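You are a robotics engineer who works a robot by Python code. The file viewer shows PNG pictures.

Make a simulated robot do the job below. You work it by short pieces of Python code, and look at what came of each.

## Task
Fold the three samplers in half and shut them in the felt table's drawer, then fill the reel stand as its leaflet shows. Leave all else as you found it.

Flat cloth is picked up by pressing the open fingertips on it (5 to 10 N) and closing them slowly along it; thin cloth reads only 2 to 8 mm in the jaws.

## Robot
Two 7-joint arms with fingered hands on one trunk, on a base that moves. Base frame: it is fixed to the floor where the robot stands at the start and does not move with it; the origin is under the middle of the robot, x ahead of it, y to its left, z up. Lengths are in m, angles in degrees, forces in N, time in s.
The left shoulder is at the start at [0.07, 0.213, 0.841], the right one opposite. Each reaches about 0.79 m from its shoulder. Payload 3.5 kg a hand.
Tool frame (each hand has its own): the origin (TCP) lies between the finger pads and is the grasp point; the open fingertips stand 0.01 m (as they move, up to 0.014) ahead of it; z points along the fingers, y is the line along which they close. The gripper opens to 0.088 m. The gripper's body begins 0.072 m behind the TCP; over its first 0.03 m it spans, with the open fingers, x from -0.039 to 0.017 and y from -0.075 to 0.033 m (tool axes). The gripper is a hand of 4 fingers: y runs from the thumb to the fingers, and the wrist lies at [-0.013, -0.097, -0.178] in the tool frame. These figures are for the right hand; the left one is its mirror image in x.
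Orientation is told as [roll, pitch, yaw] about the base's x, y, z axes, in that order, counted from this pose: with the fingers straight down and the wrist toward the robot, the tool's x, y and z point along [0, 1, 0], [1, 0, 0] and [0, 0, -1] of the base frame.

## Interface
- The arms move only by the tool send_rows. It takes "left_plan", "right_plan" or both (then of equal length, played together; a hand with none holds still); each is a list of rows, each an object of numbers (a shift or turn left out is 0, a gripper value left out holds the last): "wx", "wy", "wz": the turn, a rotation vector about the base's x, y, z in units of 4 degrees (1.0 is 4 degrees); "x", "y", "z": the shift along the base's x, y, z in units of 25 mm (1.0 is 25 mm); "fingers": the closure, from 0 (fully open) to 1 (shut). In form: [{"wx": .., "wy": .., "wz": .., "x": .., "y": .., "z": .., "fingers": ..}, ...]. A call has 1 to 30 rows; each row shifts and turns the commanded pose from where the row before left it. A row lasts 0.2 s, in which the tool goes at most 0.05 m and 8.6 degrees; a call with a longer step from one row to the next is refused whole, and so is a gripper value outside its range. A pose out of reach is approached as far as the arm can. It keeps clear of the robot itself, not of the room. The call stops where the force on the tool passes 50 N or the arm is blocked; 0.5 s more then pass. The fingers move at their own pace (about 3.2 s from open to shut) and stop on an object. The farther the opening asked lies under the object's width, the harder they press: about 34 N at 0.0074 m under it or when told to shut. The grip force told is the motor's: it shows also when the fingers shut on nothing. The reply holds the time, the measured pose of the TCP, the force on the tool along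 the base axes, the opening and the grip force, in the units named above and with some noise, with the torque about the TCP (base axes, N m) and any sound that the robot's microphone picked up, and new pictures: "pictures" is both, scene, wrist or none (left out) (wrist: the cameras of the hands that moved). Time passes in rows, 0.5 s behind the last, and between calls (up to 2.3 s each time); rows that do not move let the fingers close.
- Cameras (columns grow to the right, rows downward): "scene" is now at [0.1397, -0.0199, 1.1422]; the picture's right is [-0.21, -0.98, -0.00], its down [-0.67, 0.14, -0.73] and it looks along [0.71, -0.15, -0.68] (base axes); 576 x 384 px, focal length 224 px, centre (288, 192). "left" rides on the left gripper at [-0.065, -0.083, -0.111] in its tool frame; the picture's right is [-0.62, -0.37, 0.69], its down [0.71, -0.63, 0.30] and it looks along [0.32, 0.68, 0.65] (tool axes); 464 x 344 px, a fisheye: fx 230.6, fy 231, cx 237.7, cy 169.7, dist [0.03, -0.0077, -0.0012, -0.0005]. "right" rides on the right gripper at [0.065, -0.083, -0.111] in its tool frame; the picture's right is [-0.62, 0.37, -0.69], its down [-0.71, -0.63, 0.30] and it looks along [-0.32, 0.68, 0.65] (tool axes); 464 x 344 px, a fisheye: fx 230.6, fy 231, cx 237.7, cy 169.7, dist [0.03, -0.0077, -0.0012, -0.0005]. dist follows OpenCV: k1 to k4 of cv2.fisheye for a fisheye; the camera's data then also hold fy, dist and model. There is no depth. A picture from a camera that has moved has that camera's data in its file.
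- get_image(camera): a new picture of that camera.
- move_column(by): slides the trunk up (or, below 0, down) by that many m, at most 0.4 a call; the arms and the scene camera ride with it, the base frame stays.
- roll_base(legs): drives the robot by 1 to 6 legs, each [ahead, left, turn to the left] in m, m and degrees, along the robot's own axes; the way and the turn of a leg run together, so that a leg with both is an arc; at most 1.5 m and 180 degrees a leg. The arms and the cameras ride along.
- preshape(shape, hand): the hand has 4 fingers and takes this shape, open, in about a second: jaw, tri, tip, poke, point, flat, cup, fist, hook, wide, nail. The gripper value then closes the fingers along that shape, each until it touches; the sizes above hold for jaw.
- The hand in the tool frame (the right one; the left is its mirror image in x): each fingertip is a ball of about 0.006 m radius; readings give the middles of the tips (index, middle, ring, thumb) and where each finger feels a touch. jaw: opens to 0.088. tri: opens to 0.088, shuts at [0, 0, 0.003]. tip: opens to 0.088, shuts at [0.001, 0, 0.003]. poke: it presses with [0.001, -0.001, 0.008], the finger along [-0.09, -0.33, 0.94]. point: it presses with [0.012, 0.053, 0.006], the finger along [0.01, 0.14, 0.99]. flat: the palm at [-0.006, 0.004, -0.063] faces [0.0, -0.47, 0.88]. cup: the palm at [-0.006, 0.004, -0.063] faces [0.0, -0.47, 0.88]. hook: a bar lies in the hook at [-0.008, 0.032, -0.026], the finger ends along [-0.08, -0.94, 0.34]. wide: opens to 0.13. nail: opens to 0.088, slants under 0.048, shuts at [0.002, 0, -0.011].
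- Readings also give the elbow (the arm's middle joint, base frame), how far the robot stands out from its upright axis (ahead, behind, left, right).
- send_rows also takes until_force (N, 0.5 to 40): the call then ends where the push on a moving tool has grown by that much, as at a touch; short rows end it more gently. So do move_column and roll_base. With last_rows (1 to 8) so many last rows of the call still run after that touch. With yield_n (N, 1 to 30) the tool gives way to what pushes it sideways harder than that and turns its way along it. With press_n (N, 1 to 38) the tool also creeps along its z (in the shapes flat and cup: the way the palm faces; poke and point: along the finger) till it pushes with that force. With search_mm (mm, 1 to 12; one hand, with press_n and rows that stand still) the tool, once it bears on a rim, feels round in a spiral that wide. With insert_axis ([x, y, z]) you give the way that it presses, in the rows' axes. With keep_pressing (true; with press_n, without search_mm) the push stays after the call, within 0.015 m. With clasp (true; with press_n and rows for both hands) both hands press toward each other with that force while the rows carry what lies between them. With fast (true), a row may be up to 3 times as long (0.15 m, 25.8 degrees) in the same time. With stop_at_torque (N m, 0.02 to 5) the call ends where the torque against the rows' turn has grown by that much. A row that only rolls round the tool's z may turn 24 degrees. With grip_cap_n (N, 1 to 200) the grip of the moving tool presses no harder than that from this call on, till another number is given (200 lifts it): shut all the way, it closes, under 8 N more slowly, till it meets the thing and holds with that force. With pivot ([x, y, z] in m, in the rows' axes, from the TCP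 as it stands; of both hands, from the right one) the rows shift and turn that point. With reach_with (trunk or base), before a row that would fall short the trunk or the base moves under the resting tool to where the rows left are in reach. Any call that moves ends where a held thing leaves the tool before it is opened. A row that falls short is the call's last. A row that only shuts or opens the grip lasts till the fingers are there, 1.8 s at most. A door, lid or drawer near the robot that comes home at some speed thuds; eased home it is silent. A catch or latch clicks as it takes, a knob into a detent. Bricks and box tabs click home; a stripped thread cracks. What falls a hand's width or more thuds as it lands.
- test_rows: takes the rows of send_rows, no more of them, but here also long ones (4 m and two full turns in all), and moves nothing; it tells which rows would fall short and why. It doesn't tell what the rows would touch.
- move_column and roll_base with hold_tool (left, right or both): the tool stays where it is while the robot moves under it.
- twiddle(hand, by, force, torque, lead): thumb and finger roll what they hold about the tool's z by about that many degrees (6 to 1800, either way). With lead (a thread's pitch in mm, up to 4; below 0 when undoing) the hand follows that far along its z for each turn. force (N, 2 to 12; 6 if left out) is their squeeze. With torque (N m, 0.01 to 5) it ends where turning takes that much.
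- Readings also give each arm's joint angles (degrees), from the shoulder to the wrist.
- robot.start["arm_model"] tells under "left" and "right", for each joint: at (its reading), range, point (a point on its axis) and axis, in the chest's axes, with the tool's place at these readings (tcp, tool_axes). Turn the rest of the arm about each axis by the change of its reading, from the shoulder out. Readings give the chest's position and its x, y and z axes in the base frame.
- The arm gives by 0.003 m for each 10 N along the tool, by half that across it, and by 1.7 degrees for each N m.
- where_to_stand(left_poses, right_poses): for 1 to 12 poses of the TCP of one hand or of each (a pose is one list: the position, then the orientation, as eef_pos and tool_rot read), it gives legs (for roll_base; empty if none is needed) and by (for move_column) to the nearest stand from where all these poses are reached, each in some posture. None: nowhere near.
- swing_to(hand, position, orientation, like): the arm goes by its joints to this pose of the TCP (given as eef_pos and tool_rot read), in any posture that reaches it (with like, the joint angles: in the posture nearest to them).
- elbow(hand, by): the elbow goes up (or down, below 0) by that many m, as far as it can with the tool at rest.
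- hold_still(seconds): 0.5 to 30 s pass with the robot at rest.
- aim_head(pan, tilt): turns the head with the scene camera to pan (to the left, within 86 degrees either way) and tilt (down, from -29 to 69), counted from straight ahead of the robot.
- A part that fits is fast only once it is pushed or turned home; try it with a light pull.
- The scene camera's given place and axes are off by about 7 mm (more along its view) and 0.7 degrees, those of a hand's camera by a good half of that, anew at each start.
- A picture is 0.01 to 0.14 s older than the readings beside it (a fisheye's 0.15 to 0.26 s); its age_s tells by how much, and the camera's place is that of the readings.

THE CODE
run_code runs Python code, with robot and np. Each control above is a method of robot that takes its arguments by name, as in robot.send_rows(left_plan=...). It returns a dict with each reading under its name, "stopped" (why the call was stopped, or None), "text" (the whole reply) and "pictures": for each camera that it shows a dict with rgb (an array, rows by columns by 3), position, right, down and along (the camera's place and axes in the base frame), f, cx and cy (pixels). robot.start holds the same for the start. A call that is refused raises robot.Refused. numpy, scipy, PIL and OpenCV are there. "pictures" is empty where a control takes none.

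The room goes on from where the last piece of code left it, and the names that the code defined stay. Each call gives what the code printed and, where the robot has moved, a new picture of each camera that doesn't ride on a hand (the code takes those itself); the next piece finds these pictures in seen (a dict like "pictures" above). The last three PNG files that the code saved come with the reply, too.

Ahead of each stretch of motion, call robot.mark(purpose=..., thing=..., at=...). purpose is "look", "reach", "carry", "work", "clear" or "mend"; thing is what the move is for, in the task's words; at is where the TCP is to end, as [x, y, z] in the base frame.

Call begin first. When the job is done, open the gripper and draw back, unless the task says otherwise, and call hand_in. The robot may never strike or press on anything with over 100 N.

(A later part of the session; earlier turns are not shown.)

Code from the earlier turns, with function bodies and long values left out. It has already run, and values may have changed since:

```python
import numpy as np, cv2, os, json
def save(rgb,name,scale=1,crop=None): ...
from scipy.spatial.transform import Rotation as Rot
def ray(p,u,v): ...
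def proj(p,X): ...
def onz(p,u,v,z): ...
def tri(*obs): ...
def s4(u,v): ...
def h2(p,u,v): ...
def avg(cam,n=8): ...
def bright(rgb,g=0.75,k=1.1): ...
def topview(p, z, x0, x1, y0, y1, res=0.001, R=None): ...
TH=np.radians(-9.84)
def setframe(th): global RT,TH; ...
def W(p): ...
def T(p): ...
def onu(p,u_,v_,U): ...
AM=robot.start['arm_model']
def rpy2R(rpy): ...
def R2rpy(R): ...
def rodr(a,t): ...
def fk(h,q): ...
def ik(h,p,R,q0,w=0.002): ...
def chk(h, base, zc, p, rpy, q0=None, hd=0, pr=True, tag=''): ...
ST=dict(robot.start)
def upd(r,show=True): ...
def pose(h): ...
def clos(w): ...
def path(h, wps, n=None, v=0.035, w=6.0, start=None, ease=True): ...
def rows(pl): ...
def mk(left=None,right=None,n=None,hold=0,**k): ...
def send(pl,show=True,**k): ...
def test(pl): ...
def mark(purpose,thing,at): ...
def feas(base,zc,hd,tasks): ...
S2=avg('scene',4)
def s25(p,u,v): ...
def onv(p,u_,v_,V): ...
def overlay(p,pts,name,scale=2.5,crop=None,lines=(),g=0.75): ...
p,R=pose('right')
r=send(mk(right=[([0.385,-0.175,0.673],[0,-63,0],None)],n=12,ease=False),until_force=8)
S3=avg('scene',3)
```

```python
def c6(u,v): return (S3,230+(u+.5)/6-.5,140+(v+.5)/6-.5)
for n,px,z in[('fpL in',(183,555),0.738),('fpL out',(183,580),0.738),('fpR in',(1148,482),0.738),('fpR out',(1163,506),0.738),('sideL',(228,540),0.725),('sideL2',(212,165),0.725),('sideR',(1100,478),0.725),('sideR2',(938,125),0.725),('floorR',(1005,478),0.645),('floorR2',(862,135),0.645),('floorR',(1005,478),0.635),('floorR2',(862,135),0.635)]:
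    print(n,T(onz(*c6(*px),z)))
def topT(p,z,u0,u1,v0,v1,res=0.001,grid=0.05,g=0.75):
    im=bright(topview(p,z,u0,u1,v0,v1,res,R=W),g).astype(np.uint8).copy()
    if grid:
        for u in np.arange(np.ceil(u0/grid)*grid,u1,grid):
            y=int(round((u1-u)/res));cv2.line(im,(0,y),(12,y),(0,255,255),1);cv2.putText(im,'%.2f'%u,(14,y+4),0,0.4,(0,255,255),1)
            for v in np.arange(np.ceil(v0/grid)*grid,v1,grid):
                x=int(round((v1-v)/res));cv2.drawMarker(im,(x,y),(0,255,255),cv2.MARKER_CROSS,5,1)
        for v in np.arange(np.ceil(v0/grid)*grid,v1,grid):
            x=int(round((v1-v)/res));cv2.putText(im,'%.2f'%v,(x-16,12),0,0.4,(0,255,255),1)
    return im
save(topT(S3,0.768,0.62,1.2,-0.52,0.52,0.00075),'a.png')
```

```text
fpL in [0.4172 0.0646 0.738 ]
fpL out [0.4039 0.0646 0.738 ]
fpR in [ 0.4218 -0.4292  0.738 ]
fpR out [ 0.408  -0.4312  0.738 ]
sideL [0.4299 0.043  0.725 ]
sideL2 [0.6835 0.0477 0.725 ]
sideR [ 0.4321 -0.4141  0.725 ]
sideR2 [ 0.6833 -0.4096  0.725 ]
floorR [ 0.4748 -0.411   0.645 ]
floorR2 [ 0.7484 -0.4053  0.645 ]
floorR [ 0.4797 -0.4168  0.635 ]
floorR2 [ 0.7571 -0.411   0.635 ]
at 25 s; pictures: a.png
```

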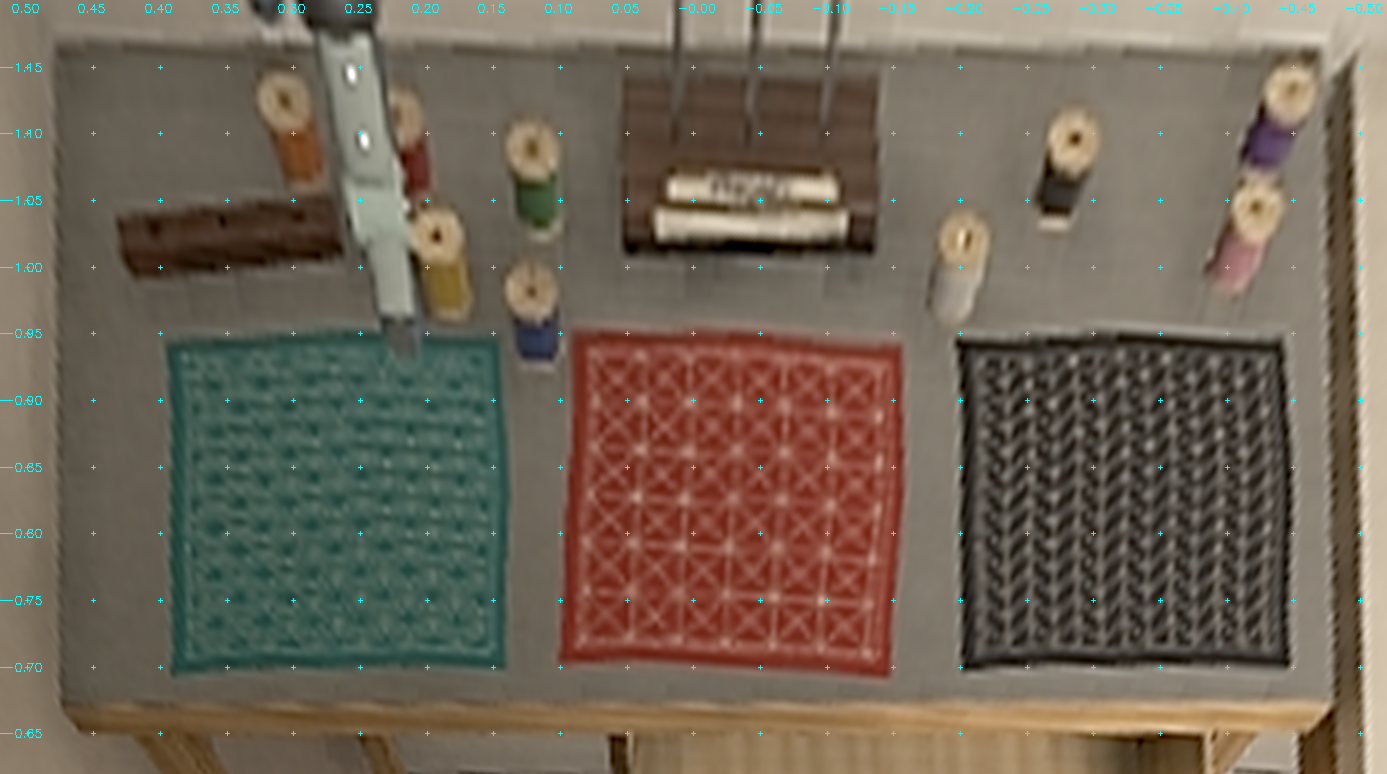

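```python
def basepose():
    x,y,hd=ST['robot x, y, heading'];p=T([x,y,0]);return p[:2],hd-np.degrees(TH)
def before(p,rpy,nb,nh):
    # pose to take now so that after driving to (nb,nh) the tool is at p,rpy
    b,hd=basepose();Rz=Rot.from_euler('z',hd-nh,degrees=True).as_matrix()
    return Rz@(np.array(p)-[nb[0],nb[1],0])+[b[0],b[1],0],Rz@rpy2R(rpy)
NB,NH=(0.195,0.01),19
B=lambda p,rpy=(0,0,0):before(p,rpy,NB,NH)
print(B([0.74,0.355,0.88])[0],B([0.74,0.175,0.88])[0])
p,R=pose('right')
plA=mk(right=[([0.36,-0.18,0.685],[0,-60,0],0.6),([0.35,-0.17,0.78],[0,-42,0],0.55),([0.43,-0.07,0.87],[0,-15,-3],0.4),(*B([0.74,0.175,0.88]),0.3)],left=[(*B([0.74,0.355,0.88]),0.3)],v=0.04,start=None)
test(plA)
def cat(*pls):
    out={}
    for k in pls[0]: out[k]=sum([p[k] for p in pls],[])
    return out
def mk2(left,right,n,**k):
    return dict(left_plan=rows(path('left',left,n=n,**k)),right_plan=rows(path('right',right,n=n,**k)))
pl=mk(right=[([0.36,-0.18,0.685],[0,-60,0],0.6),([0.35,-0.17,0.78],[0,-42,0],0.55),([0.43,-0.07,0.87],[0,-15,-3],0.4),(*B([0.74,0.175,0.88]),0.3),(*B([0.822,0.175,0.78]),0.3)],left=[(*B([0.74,0.355,0.88]),0.3),(*B([0.822,0.355,0.78]),0.3)],n=30,v=0.04)
test(pl)
```

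```text
[0.5948 0.2559 0.88  ] [0.5662 0.0782 0.88  ]
test {'left_plan': 18, 'right_plan': 18} right hand would fall short: row 5, 6, 7, 8, 9, 10, 11, 12, 13, 14, 15, 16, 17, 18 (row 5: joint 7 at its end (1 is at the shoulder); short by 0.025 m and 4.0 degrees; another posture of the arm reaches the last pose; with reach_with the robot looks for a place from which the rows are in reach)
left fingertips at the last pose, as now bent (base frame): [[0.674, 0.131, 0.878], [0.68, 0.144, 0.877], [0.684, 0.158, 0.88], [0.582, 0.168, 0.879]]
right fingertips at the last pose, as now bent (base frame): [[0.576, -0.014, 0.877], [0.568, -0.027, 0.881], [0.563, -0.04, 0.883], [0.573, -0.02, 0.881]]
test {'left_plan': 30, 'right_plan': 30} right hand would fall short: row 6, 7, 8, 9, 10, 11, 12, 13, 14, 15, 16, 17, 18, 19, 20, 21, 22, 23 (row 6: joint 7 at its end (1 is at the shoulder); short by 0.012 m and 2.0 degrees; another posture of the arm reaches the last pose; with reach_with the robot looks for a place from which the rows are in reach)
left fingertips at the last pose, as now bent (base frame): [[0.751, 0.104, 0.778], [0.757, 0.117, 0.777], [0.761, 0.13, 0.78], [0.659, 0.141, 0.779]]
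right fingertips at the last pose, as now bent (base frame): [[0.653, -0.04, 0.777], [0.645, -0.054, 0.781], [0.64, -0.066, 0.783], [0.65, -0.047, 0.781]]
at 25 s; pictures: scene
```

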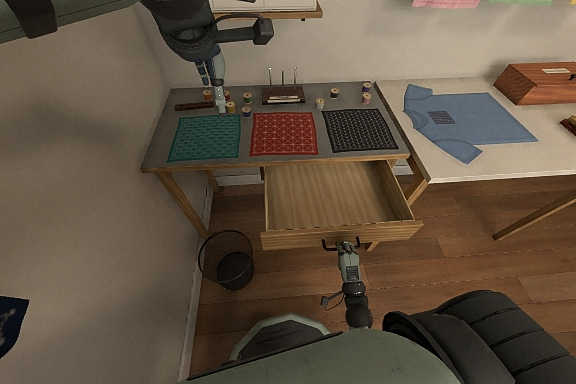

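```python
def postures(h,base,zc,hd,p,rpy,n=40,seed=0):
    rng=np.random.default_rng(seed);lo,hi=np.array(AM[h]['range']).T
    Rb=Rot.from_euler('z',hd,degrees=True).as_matrix();c=np.array([base[0],base[1],zc]);out=[]
    R=np.array(rpy) if np.ndim(rpy)==2 else rpy2R(rpy)
    for i in range(n):
        q0=lo+(hi-lo)*rng.random(7)
        q,e,ea,pts=ik(h,Rb.T@(np.array(p)-c),Rb.T@R,q0,0.01)
        if e<0.001 and ea<0.3:
            sh,el,wr=pts[1],pts[3],pts[4];a=(wr-sh)/np.linalg.norm(wr-sh);up=np.array([0,0,1.])-a*a[2];up/=np.linalg.norm(up);sd=np.cross(up,a)*(1 if h=='left' else -1)
            sw=np.degrees(np.arctan2((el-sh)@sd,(el-sh)@up));out.append((sw,q,Rb@el+c,np.min(np.minimum(q-lo,hi-q))))
    out.sort(key=lambda x:x[0]);last=-999
    print(h,p,rpy if np.ndim(rpy)==1 else '')
    for sw,q,el,m in out:
        if sw-last>12: print('   sw %4.0f'%sw,np.round(q).astype(int),np.round(el,2),'margin %.0f'%m);last=sw
    return out
for h,p in[('right',[0.822,0.175,0.775]),('right',[0.53,-0.19,0.665]),('left',[0.822,0.355,0.775]),('left',[0.53,-0.01,0.665])]:
    postures(h,NB,1.071,NH,p,[0,0,0],n=30)
```

```text
right [0.822, 0.175, 0.775] [0, 0, 0]
   sw    5 [108 -21  12  61  29 -14  26] [0.55 0.02 1.13] margin 2
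   sw   41 [100  -9  43  53  53   2  -1] [ 0.58 -0.01  1.1 ] margin 14
   sw   55 [ 96  -6  55  50  59  10 -10] [ 0.59 -0.02  1.09] margin 17
   sw   83 [ 87  -1  81  46  65  30 -27] [ 0.6  -0.04  1.05] margin 19
   sw  143 [ 59   2 138  57  42  78 -85] [ 0.57 -0.07  0.94] margin 9
   sw  155 [  49   -8  142   59  -37   79 -163] [ 0.53 -0.04  0.9 ] margin 5
right [0.53, -0.19, 0.665] [0, 0, 0]
   sw  -53 [ 80 -21 -34 140 -26  85  27] [0.56 0.01 1.  ] margin 2
   sw  -30 [ 88  -6 -18 140   2  85  33] [ 0.6  -0.05  1.04] margin 4
   sw   -0 [  41   71   47  140  -82   59 -133] [ 0.47 -0.41  0.97] margin 2
   sw   17 [  -8   74  104  140  -66   58 -135] [ 0.41 -0.43  0.97] margin 4
   sw   32 [ 84  37  22 140  72  87  45] [ 0.61 -0.25  1.02] margin 4
   sw   47 [ 131  124  -20  140  -41   57 -140] [ 0.3  -0.43  0.94] margin 4
   sw   73 [ 126  145   -1  140  -18   56 -144] [ 0.21 -0.39  0.91] margin 2
   sw  147 [ -35  -21 -139  140   45   57 -156] [ 0.16 -0.13  0.83] margin 2
left [0.822, 0.355, 0.775] [0, 0, 0]
   sw -105 [  79  -19 -107   27  -49   28   80] [0.48 0.26 1.03] margin 4
   sw  -42 [ 94 -14 -41  37 -38  -8  29] [0.48 0.28 1.07] margin 9
   sw    5 [101  -2   5  46  -6 -19 -14] [0.47 0.32 1.1 ] margin 21
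   sw   19 [100   2  19  46   5 -19 -27] [0.47 0.33 1.09] margin 25
   sw   75 [ 87  10  75  35  42  -5 -77] [0.46 0.35 1.05] margin 33
   sw  114 [  78    9  113   27   50   17 -108] [0.46 0.35 1.02] margin 25
   sw  138 [  71    8  139   29   48   35 -127] [0.45 0.35 1.  ] margin 8
left [0.53, -0.01, 0.665] [0, 0, 0]
   sw -171 [ -2 -17 111  96 -80  55 142] [0.23 0.13 0.8 ] margin 4
   sw -158 [ -9 -21 118  97 -75  48 136] [0.2  0.1  0.81] margin 2
   sw   81 [ 76 -21  62  96  77  51  14] [0.47 0.19 1.  ] margin 2
   sw  126 [  37    0   76  101  -53   89 -144] [0.36 0.27 0.83] margin 23
   sw  140 [ 35  -2 103  98  68  88 -50] [0.37 0.25 0.83] margin 16
at 25 s; pictures: none, as the robot has not moved
```

```python
for h,p in[('right',[0.822,0.175,0.775]),('left',[0.822,0.355,0.775])]:
    postures(h,(0.17,0.06),1.071,12,p,[0,0,0],n=20)
print('--- stand B')
for h,p,rp in[('right',[0.822,-0.12,0.775],0),('left',[0.822,0.06,0.775],0),('right',[0.822,-0.415,0.775],0),('left',[0.822,-0.235,0.775],0),('right',[0.56,-0.19,0.665],-20),('left',[0.56,-0.01,0.665],-20),('right',[0.56,-0.355,0.665],-20),('left',[0.56,-0.175,0.665],-20)]:
    postures(h,(0.17,-0.17),1.071,0,p,[0,rp,0],n=20)
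```

```text
right [0.822, 0.175, 0.775] [0, 0, 0]
   sw    8 [104 -21  14  53  28 -16  17] [0.52 0.03 1.11] margin 2
   sw   32 [100 -14  35  47  44  -7  -3] [0.54 0.01 1.1 ] margin 9
   sw   47 [ 96 -11  48  43  51   1 -14] [0.54 0.   1.08] margin 12
   sw   84 [ 86  -5  83  37  59  26 -40] [ 0.55 -0.02  1.05] margin 18
   sw  148 [  57   -2  140   54   22   75 -111] [ 0.53 -0.05  0.93] margin 7
left [0.822, 0.355, 0.775] [0, 0, 0]
   sw  -81 [ 86 -21 -81  40 -49  14  60] [0.49 0.26 1.05] margin 2
   sw    4 [104  -1   5  53  -3 -15 -10] [0.48 0.34 1.11] margin 22
   sw   22 [102   6  21  53  11 -14 -26] [0.48 0.36 1.11] margin 29
   sw   87 [ 84  17  86  42  46   8 -79] [0.46 0.4  1.04] margin 38
   sw  111 [ 76  16 112  39  51  22 -97] [0.46 0.4  1.01] margin 33
   sw  141 [  66   13  143   41   48   43 -121] [0.45 0.39 0.97] margin 4
--- stand B
right [0.822, -0.12, 0.775] [0, 0, 0]
   sw   32 [ 97 -21  35  39  40 -10 -11] [ 0.51 -0.26  1.08] margin 2
   sw   85 [ 85 -15  82  27  54  21 -52] [ 0.51 -0.28  1.04] margin 8
   sw  146 [  61   -9  137   45   26   67 -113] [ 0.5  -0.31  0.95] margin 10
   sw  159 [  54  -14  145   49   -5   71 -147] [ 0.48 -0.29  0.92] margin 2
left [0.822, 0.06, 0.775] [0, 0, 0]
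   sw  -53 [102 -21 -50  71 -37   9  35] [ 0.52 -0.04  1.11] margin 2
   sw    6 [114   7   4  75   2  -2  -7] [0.52 0.08 1.16] margin 30
   sw   28 [111  18  23  74  17   0 -23] [0.51 0.12 1.15] margin 41
   sw   86 [ 84  35  86  68  49  20 -64] [0.49 0.19 1.05] margin 35
   sw  105 [ 73  35 109  66  55  31 -76] [0.49 0.19 1.01] margin 29
   sw  136 [ 56  28 145  65  59  50 -99] [0.47 0.17 0.94] margin 2
right [0.822, -0.415, 0.775] [0, 0, 0]
   sw  -61 [ 98 -21 -58  70 -42  12  38] [ 0.52 -0.3   1.1 ] margin 2
   sw    7 [114   9   3  75   1  -2  -9] [ 0.52 -0.43  1.16] margin 32
   sw   27 [111  19  21  74  15  -1 -24] [ 0.51 -0.47  1.15] margin 42
   sw   86 [ 84  37  86  68  49  19 -65] [ 0.49 -0.54  1.05] margin 35
   sw  104 [ 73  37 109  66  55  29 -77] [ 0.48 -0.54  1.01] margin 29
   sw  134 [ 56  30 145  65  59  48 -99] [ 0.47 -0.51  0.95] margin 2
left [0.822, -0.235, 0.775] [0, 0, 0]
   sw   93 [ 83 -21  89  15  52  24 -62] [ 0.5  -0.09  1.04] margin 2
   sw  146 [  62  -12  136   41   23   66 -115] [ 0.5  -0.04  0.96] margin 11
   sw  160 [  55  -18  145   44   -9   69 -149] [ 0.48 -0.06  0.93] margin 2
right [0.56, -0.19, 0.665] [0, -20, 0]
   sw   43 [ 75  -1  24 110 -68  99 -91] [ 0.52 -0.36  0.97] margin 16
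   sw   68 [ 71  14  47 114 -11  95 -59] [ 0.51 -0.43  0.96] margin 20
   sw   81 [ 65  17  59 114  17  95 -43] [ 0.49 -0.45  0.94] margin 20
   sw  111 [ 47  17  86 109  75 101 -11] [ 0.45 -0.44  0.87] margin 9
   sw  168 [  4  10 109 108 -78  42 170] [ 0.27 -0.41  0.78] margin 2
left [0.56, -0.01, 0.665] [0, -20, 0]
   sw  -21 [ 86 -10 -14 122 -72  92 -55] [ 0.53 -0.    1.03] margin 12
   sw   19 [ 92   9  13 125  -3  89 -18] [0.53 0.08 1.05] margin 19
   sw   33 [ 90  15  22 125  21  89  -5] [0.53 0.11 1.04] margin 19
   sw   69 [ 72  27  52 121  82  94  25] [0.49 0.16 0.97] margin 2
   sw   86 [  33   44   72  121  -82   54 -155] [0.36 0.23 0.87] margin 2
   sw  118 [   5   43  109  122  -63   47 -163] [0.27 0.22 0.84] margin 9
   sw  136 [  -8   36  127  123  -53   44 -169] [0.22 0.2  0.82] margin 3
right [0.56, -0.355, 0.665] [0, -20, 0]
   sw    5 [ 94   3   3 125  -4  88  -8] [ 0.53 -0.39  1.06] margin 19
   sw   18 [ 93   8  12 125  19  88   4] [ 0.53 -0.42  1.06] margin 19
   sw   54 [ 79  23  39 122  79  93  35] [ 0.51 -0.48  1.  ] margin 5
   sw   69 [  35   50   71  122  -75   52 -146] [ 0.35 -0.59  0.9 ] margin 9
   sw   98 [   5   49  109  123  -58   46 -155] [ 0.27 -0.59  0.86] margin 17
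   sw  113 [  -7   44  126  124  -50   44 -159] [ 0.23 -0.57  0.84] margin 13
   sw  132 [ 162  145  -37  125  -38   42 -165] [ 0.18 -0.54  0.82] margin 2
left [0.56, -0.175, 0.665] [0, -20, 0]
   sw   52 [ 72  -2  30 106 -68 100 -96] [0.51 0.02 0.96] margin 15
   sw   75 [ 67  11  51 111 -11  96 -63] [0.5  0.08 0.94] margin 19
   sw  116 [ 46  12  89 105  76 102 -13] [0.45 0.08 0.86] margin 8
   sw  167 [  7   6 105 104 -82  43 170] [0.28 0.04 0.78] margin 2
at 25 s; pictures: none, as the robot has not moved
```

```python
NB,NH=(0.17,0.06),11
rdyR=B([0.75,0.175,0.90]);rdyL=B([0.75,0.355,0.90]);print(rdyR[0],rdyL[0])
cands={
 'a':[([0.36,-0.18,0.685],[0,-62,0],0.6),([0.365,-0.19,0.80],[0,-62,0],0.55),([0.52,-0.12,0.88],[0,-50,0],0.4),([0.6,0.0,0.9],[0,-25,0],0.4),(*rdyR,0.3)],
 'b':[([0.36,-0.18,0.685],[0,-62,0],0.6),([0.365,-0.2,0.80],[0,-55,10],0.55),([0.50,-0.12,0.88],[0,-35,20],0.4),([0.58,0.0,0.9],[0,-10,15],0.4),(*rdyR,0.3)],
 'c':[([0.36,-0.18,0.685],[0,-62,0],0.6),([0.365,-0.2,0.80],[0,-55,-10],0.55),([0.50,-0.12,0.88],[0,-35,-20],0.4),([0.58,0.0,0.9],[0,-10,-15],0.4),(*rdyR,0.3)],
 'd':[([0.36,-0.18,0.685],[0,-62,0],0.6),([0.365,-0.22,0.80],[0,-55,0],0.55),([0.55,-0.2,0.88],[0,-30,0],0.4),([0.6,-0.1,0.9],[0,-5,0],0.4),(*rdyR,0.3)],
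}
for k,w in cands.items():
    print(k);test(mk(right=w,left=[(*rdyL,0.3)],v=0.035))
```

```text
[0.5841 0.1053 0.9   ] [0.5877 0.2852 0.9   ]
a
test {'left_plan': 23, 'right_plan': 23} right hand would fall short: row 7, 8, 9, 10, 11, 12, 13, 14, 15, 16, 17, 18, 19, 20, 21, 22, 23 (row 7: joint 5, 7 at its end (1 is at the shoulder); short by 0.017 m and 2.0 degrees; another posture of the arm reaches the last pose; with reach_with the robot looks for a place from which the rows are in reach)
left fingertips at the last pose, as now bent (base frame): [[0.673, 0.167, 0.898], [0.677, 0.18, 0.897], [0.68, 0.194, 0.9], [0.577, 0.191, 0.899]]
right fingertips at the last pose, as now bent (base frame): [[0.597, 0.01, 0.897], [0.591, -0.004, 0.901], [0.588, -0.018, 0.903], [0.595, 0.004, 0.901]]
b
test {'left_plan': 22, 'right_plan': 22} right hand would fall short: row 8, 9, 10, 11, 12, 13, 14, 15, 16, 17, 18, 19, 20, 21, 22 (row 8: joint 4 at its end (1 is at the shoulder); short by 0.027 m and 4.0 degrees; another posture of the arm reaches the last pose; with reach_with the robot looks for a place from which the rows are in reach)
left fingertips at the last pose, as now bent (base frame): [[0.674, 0.167, 0.898], [0.678, 0.181, 0.897], [0.681, 0.194, 0.9], [0.578, 0.191, 0.899]]
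right fingertips at the last pose, as now bent (base frame): [[0.597, 0.01, 0.897], [0.591, -0.004, 0.901], [0.588, -0.017, 0.903], [0.595, 0.004, 0.901]]
c
test {'left_plan': 21, 'right_plan': 21} right hand would fall short: row 5, 6, 7, 8, 9, 10, 11, 12, 13, 14, 15, 16, 17, 18, 19, 20, 21 (row 5: joint 5, 7 at its end (1 is at the shoulder); short by 0.013 m and 1.0 degrees; another posture of the arm reaches the last pose; with reach_with the robot looks for a place from which the rows are in reach)
left fingertips at the last pose, as now bent (base frame): [[0.674, 0.168, 0.899], [0.678, 0.182, 0.898], [0.681, 0.196, 0.901], [0.578, 0.192, 0.9]]
right fingertips at the last pose, as now bent (base frame): [[0.597, 0.01, 0.897], [0.592, -0.004, 0.901], [0.588, -0.018, 0.903], [0.595, 0.004, 0.901]]
d
test {'left_plan': 26, 'right_plan': 26} right hand would fall short: row 8, 9, 10, 11, 12, 14, 15, 16, 17, 18, 19, 20, 21, 22, 23, 24, 25, 26 (row 8: joint 4, 5, 7 at its end (1 is at the shoulder); short by 0.027 m and 4.0 degrees; another posture of the arm reaches the last pose; with reach_with the robot looks for a place from which the rows are in reach)
left fingertips at the last pose, as now bent (base frame): [[0.674, 0.167, 0.899], [0.678, 0.18, 0.898], [0.681, 0.194, 0.901], [0.578, 0.191, 0.9]]
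right fingertips at the last pose, as now bent (base frame): [[0.597, 0.01, 0.897], [0.591, -0.004, 0.901], [0.588, -0.017, 0.903], [0.595, 0.004, 0.901]]
at 25 s; pictures: scene
```

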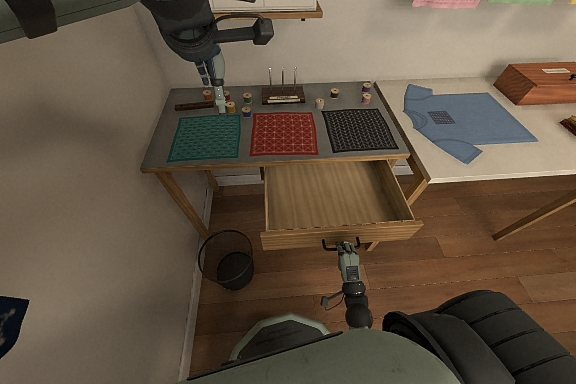

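```python
def chestT():
    c=T(ST['chest position']);A=RT.T@np.array(ST['chest axes']).T;return c,A
def fkT(h,q):
    c,A=chestT();P,R,pts=fk(h,q);return A@P+c,A@R,pts@A.T+c
def ikT(h,p,R,q0,w=0.02):
    c,A=chestT();R=np.array(R) if np.ndim(R)==2 else rpy2R(R);return ik(h,A.T@(np.array(p)-c),A.T@R,np.array(q0,float),w)
def simswing(h,q0,q1):
    for t in np.linspace(0,1,9):
        P,R,pts=fkT(h,np.array(q0)*(1-t)+np.array(q1)*t);cam=P+R@np.array([0.065 if h=='right' else -0.065,-0.083,-0.111])
        print('  t%.2f'%t,'tcp',np.round(P,2),'cam',np.round(cam,2),'wr',np.round(pts[4],2),'el',np.round(pts[3],2))
qn=np.array(ST['right_joint angles'])
for up,rp in[([0.40,-0.19,0.80],[0,-60,5]),([0.44,-0.18,0.82],[0,-58,12])]:
    test(mk(right=[([0.36,-0.18,0.685],[0,-62,2],0.6),([0.365,-0.185,0.76],[0,-60,5],0.55),(up,rp,0.4)],v=0.03))
    qa,e,ea,_=ikT('right',up,rp,qn);print(np.round(qa),e,ea)
    qb,e,ea,_=ikT('right',*rdyR,[108,-15,40,60,50,-5,0]);print(np.round(qb),e,ea)
    simswing('right',qa,qb)
```

```text
test {'right_plan': 8} every row is in reach
right fingertips at the last pose, as now bent (base frame): [[0.366, -0.249, 0.8], [0.36, -0.264, 0.8], [0.357, -0.277, 0.8], [0.362, -0.256, 0.801]]
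[ -25.   52.  127.  132.  -74.   -5. -165.] 1.8386974873170003e-05 0.007168472315013178
[123.  -9.  48.  75.  56.  -6.   6.] 1.2339404298789287e-05 0.00303264606375463
  t0.00 tcp [ 0.4  -0.19  0.8 ] cam [ 0.26 -0.14  0.78] wr [ 0.13 -0.22  0.8 ] el [ 0.08 -0.43  0.88]
  t0.12 tcp [ 0.42 -0.05  0.81] cam [ 0.26 -0.05  0.81] wr [ 0.18 -0.18  0.78] el [ 0.13 -0.39  0.84]
  t0.25 tcp [0.4  0.09 0.84] cam [0.26 0.02 0.84] wr [ 0.23 -0.13  0.78] el [ 0.19 -0.34  0.83]
  t0.38 tcp [0.34 0.19 0.86] cam [0.25 0.06 0.87] wr [ 0.28 -0.07  0.8 ] el [ 0.26 -0.29  0.84]
  t0.50 tcp [0.29 0.25 0.84] cam [0.26 0.1  0.88] wr [ 0.33 -0.02  0.84] el [ 0.33 -0.24  0.88]
  t0.62 tcp [0.28 0.26 0.8 ] cam [0.28 0.14 0.89] wr [0.38 0.02 0.89] el [ 0.38 -0.2   0.95]
  t0.75 tcp [0.34 0.23 0.76] cam [0.33 0.17 0.9 ] wr [0.41 0.05 0.95] el [ 0.4  -0.15  1.04]
  t0.88 tcp [0.46 0.18 0.78] cam [0.4  0.18 0.92] wr [0.43 0.08 1.03] el [ 0.38 -0.12  1.13]
  t1.00 tcp [0.58 0.11 0.9 ] cam [0.5  0.17 1.01] wr [0.44 0.09 1.13] el [ 0.34 -0.09  1.21]
test {'right_plan': 10} every row is in reach
right fingertips at the last pose, as now bent (base frame): [[0.407, -0.245, 0.82], [0.402, -0.261, 0.819], [0.401, -0.275, 0.82], [0.403, -0.253, 0.821]]
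[ -19.   61.  131.  134.  -66.    4. -158.] 1.8456891139372883e-05 0.008413082566236386
[123.  -9.  48.  75.  56.  -6.   6.] 1.2339404298789287e-05 0.00303264606375463
  t0.00 tcp [ 0.44 -0.18  0.82] cam [ 0.29 -0.15  0.81] wr [ 0.18 -0.25  0.82] el [ 0.11 -0.45  0.91]
  t0.12 tcp [ 0.45 -0.06  0.82] cam [ 0.3  -0.07  0.82] wr [ 0.22 -0.21  0.8 ] el [ 0.15 -0.41  0.87]
  t0.25 tcp [0.43 0.07 0.83] cam [ 0.29 -0.    0.85] wr [ 0.27 -0.15  0.8 ] el [ 0.21 -0.36  0.85]
  t0.38 tcp [0.38 0.17 0.84] cam [0.29 0.05 0.87] wr [ 0.32 -0.1   0.82] el [ 0.28 -0.31  0.86]
  t0.50 tcp [0.34 0.23 0.83] cam [0.29 0.09 0.89] wr [ 0.36 -0.04  0.86] el [ 0.34 -0.26  0.9 ]
  t0.62 tcp [0.32 0.24 0.8 ] cam [0.31 0.13 0.9 ] wr [0.39 0.   0.9 ] el [ 0.38 -0.21  0.97]
  t0.75 tcp [0.37 0.22 0.77] cam [0.34 0.16 0.91] wr [0.42 0.04 0.97] el [ 0.4  -0.16  1.05]
  t0.88 tcp [0.47 0.17 0.79] cam [0.41 0.18 0.93] wr [0.44 0.07 1.04] el [ 0.39 -0.12  1.13]
  t1.00 tcp [0.58 0.11 0.9 ] cam [0.5  0.17 1.01] wr [0.44 0.09 1.13] el [ 0.34 -0.09  1.21]
at 25 s; pictures: scene
```

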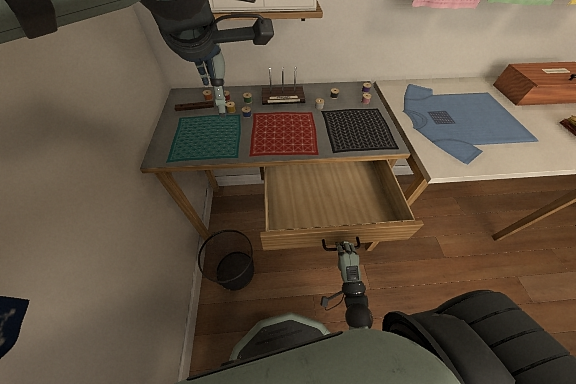

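```python
import re,time
def short(pl):
    t=robot.test_rows(**pl)['text']
    if 'every row is in reach' in t: return 0,t
    m=re.findall(r'fall short: row ([\d, ]+)\(',t)
    return sum(len(x.split(',')) for x in m),t
rng=np.random.default_rng(1);res=[];t0=time.time()
pin=B([0.822,0.175,0.80])
for i in range(40):
    yaw=rng.uniform(0,25);v1=rng.uniform(-0.22,-0.1);u2=rng.uniform(0.55,0.68);v2=rng.uniform(-0.2,0.0);p2=rng.uniform(-50,-5);y2=rng.uniform(-5,35);p1=rng.uniform(-62,-40)
    w=[([0.36,-0.18,0.685],[0,-62,2],0.6),([0.37,-0.18,0.77],[0,-60,yaw*.5],0.55),([0.46,v1,0.82],[0,p1,yaw],0.4),([u2,v2,0.85],[0,p2,y2],0.4),(*B([0.79,0.175,0.86]),0.3)]
    pl=mk(right=w,v=0.035)
    if len(pl['right_plan'])>30: continue
    n,t=short(pl);res.append((n,len(pl['right_plan']),w,t,np.round([yaw,v1,u2,v2,p2,y2,p1],2)))
    if time.time()-t0>100: break
res.sort(key=lambda x:x[:2])
for x in res[:8]: print(x[0],x[1],x[4],x[3][:170])
```

```text
0 20 [ 10.23  -0.15   0.55  -0.05 -25.78   8.19 -44.65] every row is in reach
right fingertips at the last pose, as now bent (base frame): [[0.637, 0.003, 0.857], [0.631, -0.012, 0.861], [0.627, -0.025, 0.863], [0.634, -0.004,
0 22 [  7.58  -0.17   0.57  -0.12 -40.84   5.49 -45.49] every row is in reach
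right fingertips at the last pose, as now bent (base frame): [[0.637, 0.003, 0.857], [0.631, -0.011, 0.861], [0.627, -0.025, 0.863], [0.634, -0.004,
0 22 [  4.46  -0.17   0.55  -0.15 -31.05  -0.76 -48.07] every row is in reach
right fingertips at the last pose, as now bent (base frame): [[0.637, 0.003, 0.857], [0.631, -0.012, 0.861], [0.627, -0.025, 0.863], [0.634, -0.004,
0 22 [ 19.22  -0.16   0.57  -0.01 -31.93   6.81 -43.37] every row is in reach
right fingertips at the last pose, as now bent (base frame): [[0.636, 0.003, 0.857], [0.631, -0.012, 0.861], [0.627, -0.025, 0.863], [0.634, -0.004,
0 22 [  9.3   -0.16   0.57  -0.16 -24.71  10.51 -44.58] every row is in reach
right fingertips at the last pose, as now bent (base frame): [[0.637, 0.003, 0.857], [0.631, -0.012, 0.861], [0.627, -0.025, 0.863], [0.634, -0.004,
0 23 [ 12.8   -0.11   0.57  -0.01 -35.97  11.93 -43.79] every row is in reach
right fingertips at the last pose, as now bent (base frame): [[0.637, 0.003, 0.857], [0.631, -0.011, 0.861], [0.627, -0.025, 0.863], [0.634, -0.004,
0 23 [  7.01  -0.16   0.68  -0.01 -17.38  16.65 -55.91] every row is in reach
right fingertips at the last pose, as now bent (base frame): [[0.637, 0.003, 0.857], [0.631, -0.012, 0.861], [0.627, -0.025, 0.863], [0.634, -0.004,
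0 23 [  2.74  -0.2    0.59  -0.14 -35.91  18.07 -40.62] every row is in reach
right fingertips at the last pose, as now bent (base frame): [[0.636, 0.003, 0.857], [0.631, -0.012, 0.861], [0.627, -0.025, 0.863], [0.634, -0.004,
at 25 s; pictures: scene
```

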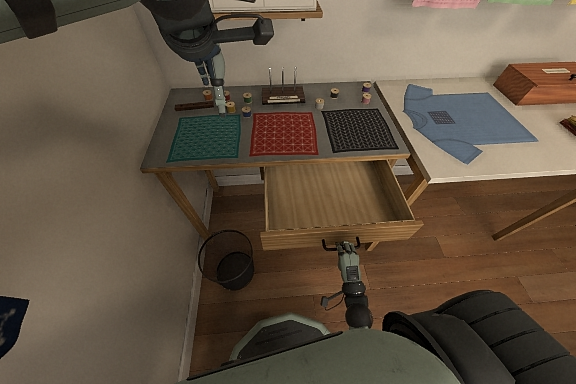

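```python
mark('clear','drawer handle',[0.355,-0.18,0.685])
send(dict(right_plan=[dict(fingers=0.6)]),show=False)
w=[([0.355,-0.18,0.682],[0,-62,2],0.6),([0.365,-0.18,0.77],[0,-59,5],0.55),([0.46,-0.15,0.825],[0,-44.6,10],0.4),([0.55,-0.05,0.855],[0,-25.8,8],0.35),(*B([0.79,0.175,0.86]),0.3)]
pl=mk(right=w,left=[(*B([0.79,0.357,0.86]),0.3)],v=0.035)
n,t=short(pl);print(n,t)
if n==0:
    mark('reach','teal sampler',B([0.79,0.175,0.86])[0])
    send(pl)
```

```text
0 every row is in reach
left fingertips at the last pose, as now bent (base frame): [[0.715, 0.161, 0.858], [0.718, 0.175, 0.857], [0.721, 0.188, 0.86], [0.618, 0.185, 0.859]]
right fingertips at the last pose, as now bent (base frame): [[0.657, -0.004, 0.857], [0.656, -0.018, 0.857], [0.653, -0.032, 0.86], [0.61, -0.001, 0.857]]
stopped: stopped in row 20 (left hand): the arm was blocked; the commanded pose is now the measured one | t 31.7 | base [0.0025, 0.002, -0.0] chest z 1.0714 out [0.72, 0.26, 0.36, 0.28]
  left [0.6202 0.2699 0.8847] rpy [ 0.1 -0.3 -0.2] F [-0.5  0.4  0.4] w 0.0317 g 0.1 q [122  17  35  78  28  -8 -32] el [0.27 0.34 1.2 ]
  right [0.6118 0.0639 0.8596] rpy [ 0.4 -6.5  0.9] F [ 0.1 -0.3 -0.1] w 0.0616 g 0.0 q [  48    3  135   88  -29   94 -158] el [ 0.34 -0.15  0.89]
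   left joints allow a turn about the tool's z of: [70.0, -70.0] | right joints allow a turn about the tool's z of: [50.0, -10.0] | the left forearm leant on something, up to 45 N | hardest press of base, trunk or arm so far: 38 N | stops so far: 1
at 32 s; hardest press of base, trunk or arm so far: 38 N; pictures: scene
```

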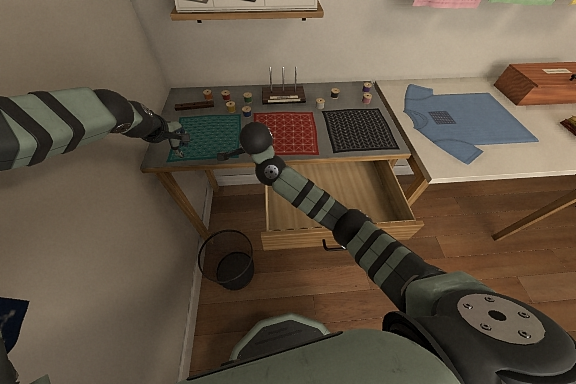

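```python
print(ST['left_fingertips'],ST['left_shape'],pl['left_plan'][-3:])
L1=avg('left',1);save(bright(L1['rgb']),'b.png',2)
mark('look','what the left forearm touched',pose('left')[0])
r=upd(robot.aim_head(pan=62,tilt=28))
S4=avg('scene',3);save(bright(S4['rgb']),'a.png',2.5)
```

```text
[[-0.005, 0.0219, 0.0025], [0.0092, 0.0277, 0.0022], [0.0228, 0.0372, 0.0003], [-0.001, -0.0111, -0.0001]] jaw [{'x': 0.33017201166170573, 'y': 0.3646558616315174, 'z': -0.5558695652173906, 'wx': 0.0013540617232785357, 'wy': -0.00013396001720875411, 'wz': -0.14538039783513684, 'fingers': 0.2804347826086957}, {'x': 0.26413760932937014, 'y': 0.2917246893052147, 'z': -0.44469565217391427, 'wx': 0.0010832493786228354, 'wy': -0.00010716801376700055, 'wz': -0.11630431826811853, 'fingers': 0.2934782608695653}, {'x': 0.1320688046646803, 'y': 0.14586234465260595, 'z': -0.2223478260869527, 'wx': 0.0005416246893114144, 'wy': -5.358400688349927e-05, 'wz': -0.05815215913405283, 'fingers': 0.3}]
stopped: None | t 34.1 | base [0.0023, 0.0015, -0.0] chest z 1.0704 out [0.72, 0.26, 0.36, 0.28]
  left [0.6204 0.2689 0.8846] rpy [ 0.1 -0.3 -0.2] F [-0.2 -0.2  0.1] w 0.0592 g 0.0 q [122  18  36  78  29  -8 -32] el [0.27 0.34 1.2 ]
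  right [0.6114 0.0628 0.8593] rpy [ 0.4 -6.5  0.8] F [ 0.1  0.  -0.4] w 0.0616 g 0.1 q [  49    4  135   88  -29   94 -158] el [ 0.34 -0.15  0.89]
   hardest press of base, trunk or arm so far: 38 N | stops so far: 1
at 34 s; hardest press of base, trunk or arm so far: 38 N; pictures: scene, b.png, a.png
```

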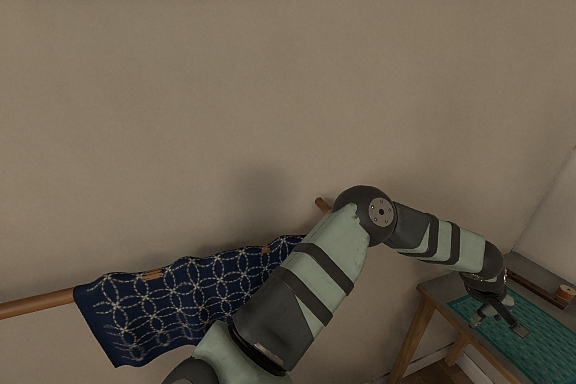

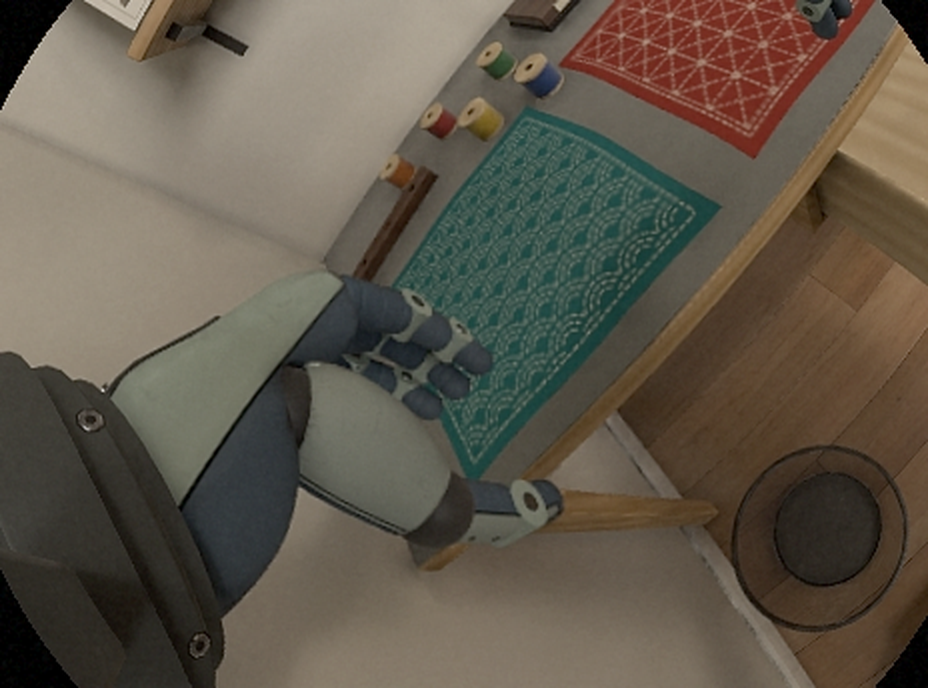

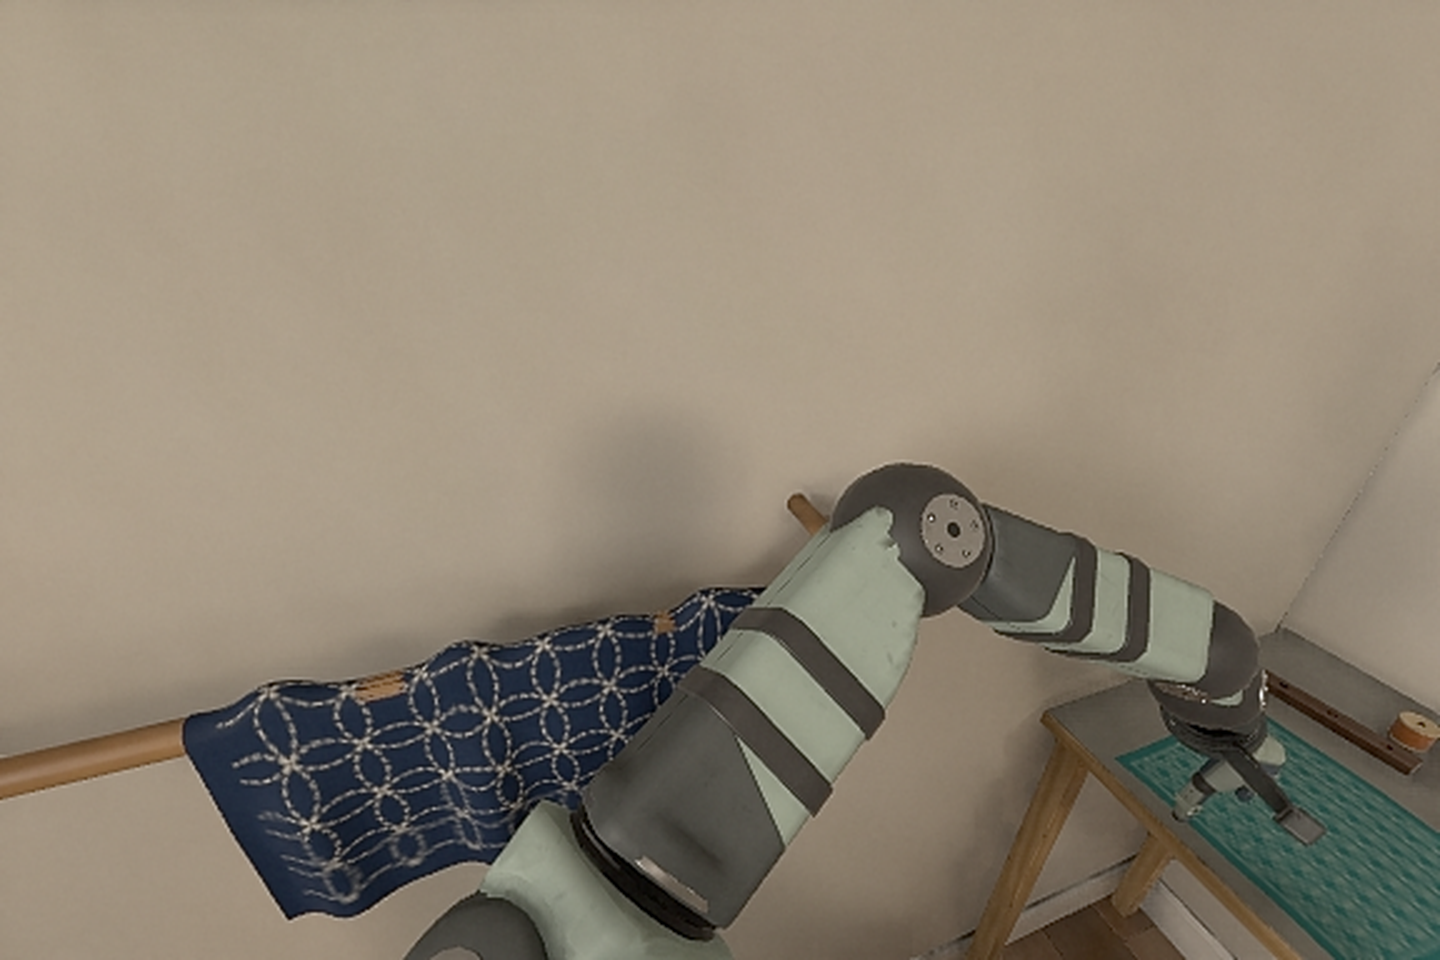

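```python
print(T(S4['position']))
for V in(0.48,0.5):
    b=onv(*s25(S4,796,502),V);print('bracket root',b,'bracket2',T(onz(*s25(S4,825,528),b[2])))
    print(' rail',[T(onz(*s25(S4,*px),b[2])) for px in[(0,778),(185,738),(380,690),(665,622)]])
X,e=tri(s25(S2,73,752),s25(S4,290,915));print(T(X),e)
print('wall/table',T(onz(*s25(S4,1280,630),0.768)),T(onz(*s25(S4,1042,715),0.768)))
for V in (0.40,0.42):print('cloth low',onv(*s25(S2,73,752),V),onv(*s25(S4,290,915),V))
P,R,pts=fkT('left',ST['left_joint angles']);print(pts)
```

```text
[0.0852 0.1038 1.396 ]
bracket root [0.2758 0.48   1.1522] bracket2 [0.2803 0.4353 1.1522]
 rail [array([-0.1827,  0.3651,  1.1522]), array([-0.1111,  0.3638,  1.1522]), array([-0.0246,  0.3667,  1.1522]), array([0.1349, 0.37  , 1.1522])]
bracket root [0.2859 0.5    1.1392] bracket2 [0.2907 0.4529 1.1392]
 rail [array([-0.1969,  0.379 ,  1.1392]), array([-0.1216,  0.3776,  1.1392]), array([-0.0305,  0.3806,  1.1392]), array([0.1375, 0.3841, 1.1392])]
[0.1122 0.0581 1.3728] [0.0559, 0.0559]
wall/table [1.1306 0.4658 0.768 ] [0.6486 0.457  0.768 ]
cloth low [0.2191 0.4    0.9721] [-0.1465  0.4     0.9296]
cloth low [0.2236 0.42   0.9528] [-0.1621  0.42    0.8981]
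[[0.0462 0.1573 1.0702]
 [0.0346 0.2238 1.0701]
 [0.1007 0.2627 1.1144]
 [0.2739 0.3404 1.2007]
 [0.4706 0.2772 1.1155]
 [0.5207 0.2823 1.0636]
 [0.5542 0.2822 1.0199]]
at 34 s; hardest press of base, trunk or arm so far: 38 N; pictures: none, as the robot has not moved
```

```python
mark('mend','left elbow clear of the wall rail',pose('left')[0])
upd(robot.elbow(hand='left',by=0.05))
P,R,pts=fkT('left',ST['left_joint angles']);print(pts)
def raildist(pts):
    seg=np.r_[np.linspace(pts[1],pts[3],12),np.linspace(pts[3],pts[4],8)]
    rail=np.r_[np.linspace([-0.3,0.37,1.147],[0.34,0.37,1.147],60),np.linspace([0.29,0.37,1.147],[0.29,0.48,1.147],10)]
    return np.min(np.linalg.norm(seg[:,None]-rail[None],axis=2))
def after(X,nb,nh):
    b,hd=basepose();Rz=Rot.from_euler('z',nh-hd,degrees=True).as_matrix()
    return (np.array(X)-[b[0],b[1],0])@Rz.T+[nb[0],nb[1],0]
NB,NH=(0.215,-0.015),20
b,hd=basepose()
for t in np.linspace(0,1,6):
    q=after(pts,b+(np.array(NB)-b)*t,hd+(NH-hd)*t);print(round(t,1),round(raildist(q),3),np.round(q[3],2))
S5=avg('scene',1);save(bright(S5['rgb']),'a.png',2)
```

```text
stopped: None | t 35.1 | base [0.0023, 0.0015, -0.0] chest z 1.0692 out [0.72, 0.26, 0.3, 0.28]
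  left [0.6203 0.2683 0.8841] rpy [ 0.  -0.2 -0.3] F [-0.1 -0.   0. ] w 0.0592 g 0.0 q [128   7  16  79  10 -12 -17] el [0.27 0.29 1.23]
  right [0.6114 0.062  0.8594] rpy [ 0.4 -6.5  0.8] F [ 0.3 -0.  -0.3] w 0.0616 g 0.1 q [  49    4  135   88  -29   94 -158] el [ 0.34 -0.15  0.89]
   left hand out of reach, approached as far as the arm can: row 1 | hardest press of base, trunk or arm so far: 38 N | stops so far: 1
[[0.046  0.1565 1.0691]
 [0.0345 0.223  1.069 ]
 [0.1012 0.2461 1.1224]
 [0.2757 0.2954 1.2254]
 [0.4663 0.2777 1.1101]
 [0.5205 0.2819 1.0624]
 [0.5539 0.2818 1.0186]]
0.0 0.089 [0.28 0.3  1.23]
0.2 0.088 [0.31 0.3  1.23]
0.4 0.093 [0.34 0.31 1.23]
0.6 0.09 [0.37 0.31 1.23]
0.8 0.089 [0.4  0.32 1.23]
1.0 0.092 [0.43 0.32 1.23]
at 35 s; hardest press of base, trunk or arm so far: 38 N; pictures: scene, a.png
```

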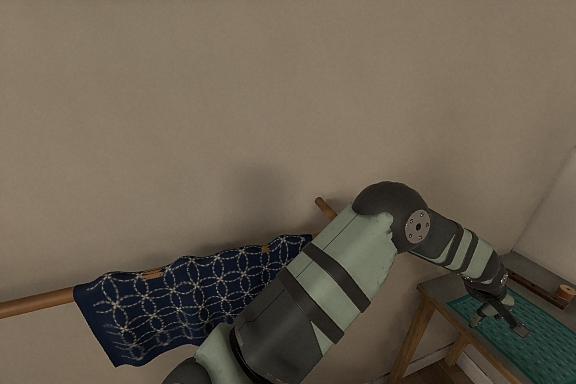

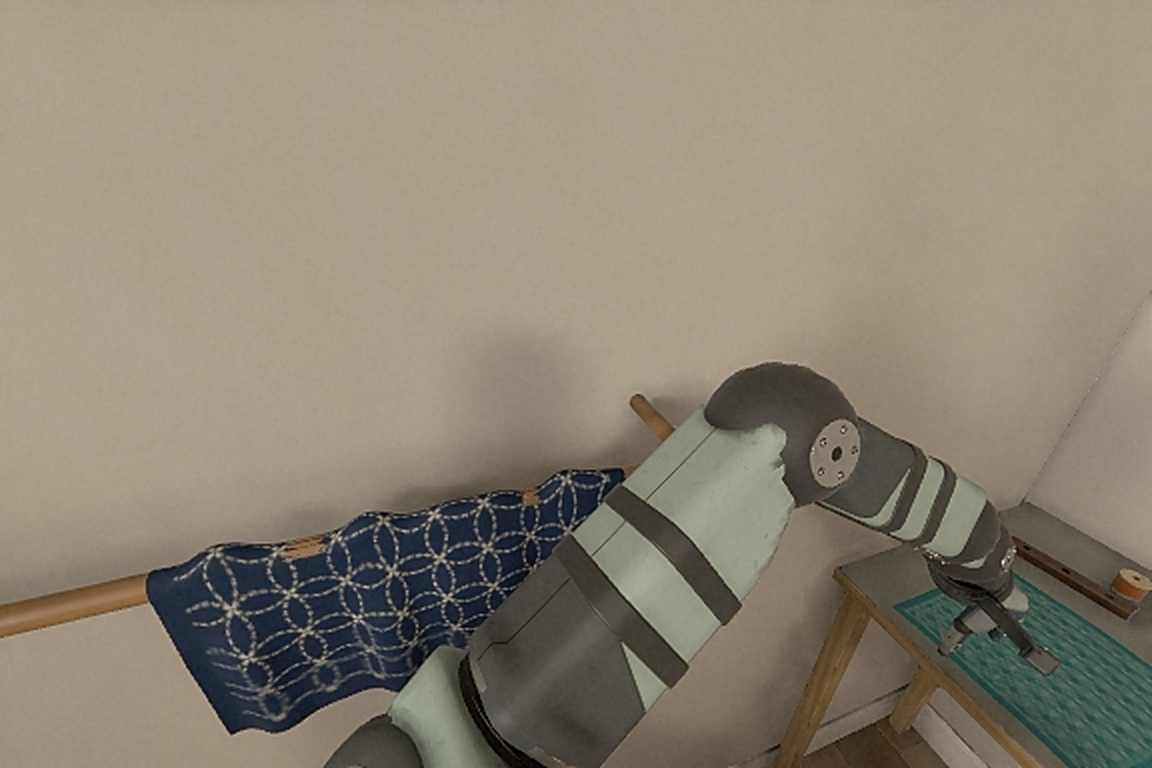

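```python
NB,NH=(0.212,-0.025),20
pl=mk(right=[(*B([0.822,0.177,0.82]),0.3),(*B([0.822,0.177,0.772]),0.3)],left=[(*B([0.822,0.357,0.82]),0.3),(*B([0.822,0.357,0.772]),0.3)],v=0.02)
n,t=short(pl);print(n,t)
print(after(pose('left')[0],NB,NH),after(pose('right')[0],NB,NH))
def leg(nb,nh):
    b,hd=basepose();d=np.array(nb)-b;dt=nh-hd;a=np.radians(hd+dt/2)
    k=1/np.sinc(np.radians(dt)/2/np.pi)
    return [float(k*(d[0]*np.cos(a)+d[1]*np.sin(a))),float(k*(-d[0]*np.sin(a)+d[1]*np.cos(a))),float(dt)]
print(leg(NB,NH))
if n==0:
    mark('reach','teal sampler',after(pose('left')[0],NB,NH))
    upd(robot.aim_head(pan=-5,tilt=47),False)
    upd(robot.roll_base(legs=[leg(NB,NH)]));print(basepose())
    S5=avg('scene',3);L1=avg('left',2);R1=avg('right',2)
    save(bright(S5['rgb']),'a.png',2.5)
    save(np.hstack([topT(p,0.768,0.64,1.06,0.05,0.49,0.001) for p in(S5,L1,R1)]),'b.png')
```

```text
0 every row is in reach
left fingertips at the last pose, as now bent (base frame): [[0.738, 0.136, 0.77], [0.743, 0.149, 0.77], [0.748, 0.162, 0.773], [0.67, 0.166, 0.771]]
right fingertips at the last pose, as now bent (base frame): [[0.68, -0.025, 0.767], [0.675, -0.039, 0.768], [0.671, -0.052, 0.771], [0.609, -0.005, 0.768]]
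[0.7736 0.3464 0.8841] [0.8012 0.1417 0.8594]
[0.19624917041491802, -0.08013622161059221, 10.16]
stopped: None | t 39.1 | base [0.2001, -0.0635, 10.2] chest z 1.0695 out [0.72, 0.26, 0.3, 0.28]
  left [0.7736 0.346  0.8828] rpy [ 0.  -0.1  9.9] F [-0.1 -0.  -0.1] w 0.0592 g 0.0 q [127   8  16  79  11 -12 -18] el [0.43 0.31 1.23]
  right [0.8015 0.1414 0.8583] rpy [ 0.4 -6.5 11. ] F [0.5 0.1 0.1] w 0.0616 g 0.0 q [  49    4  135   88  -29   94 -158] el [ 0.57 -0.12  0.89]
   hardest press of base, trunk or arm so far: 38 N | stops so far: 1
(array([ 0.208 , -0.0284]), np.float64(20.04))
at 39 s; hardest press of base, trunk or arm so far: 38 N; pictures: scene, a.png, b.png
```

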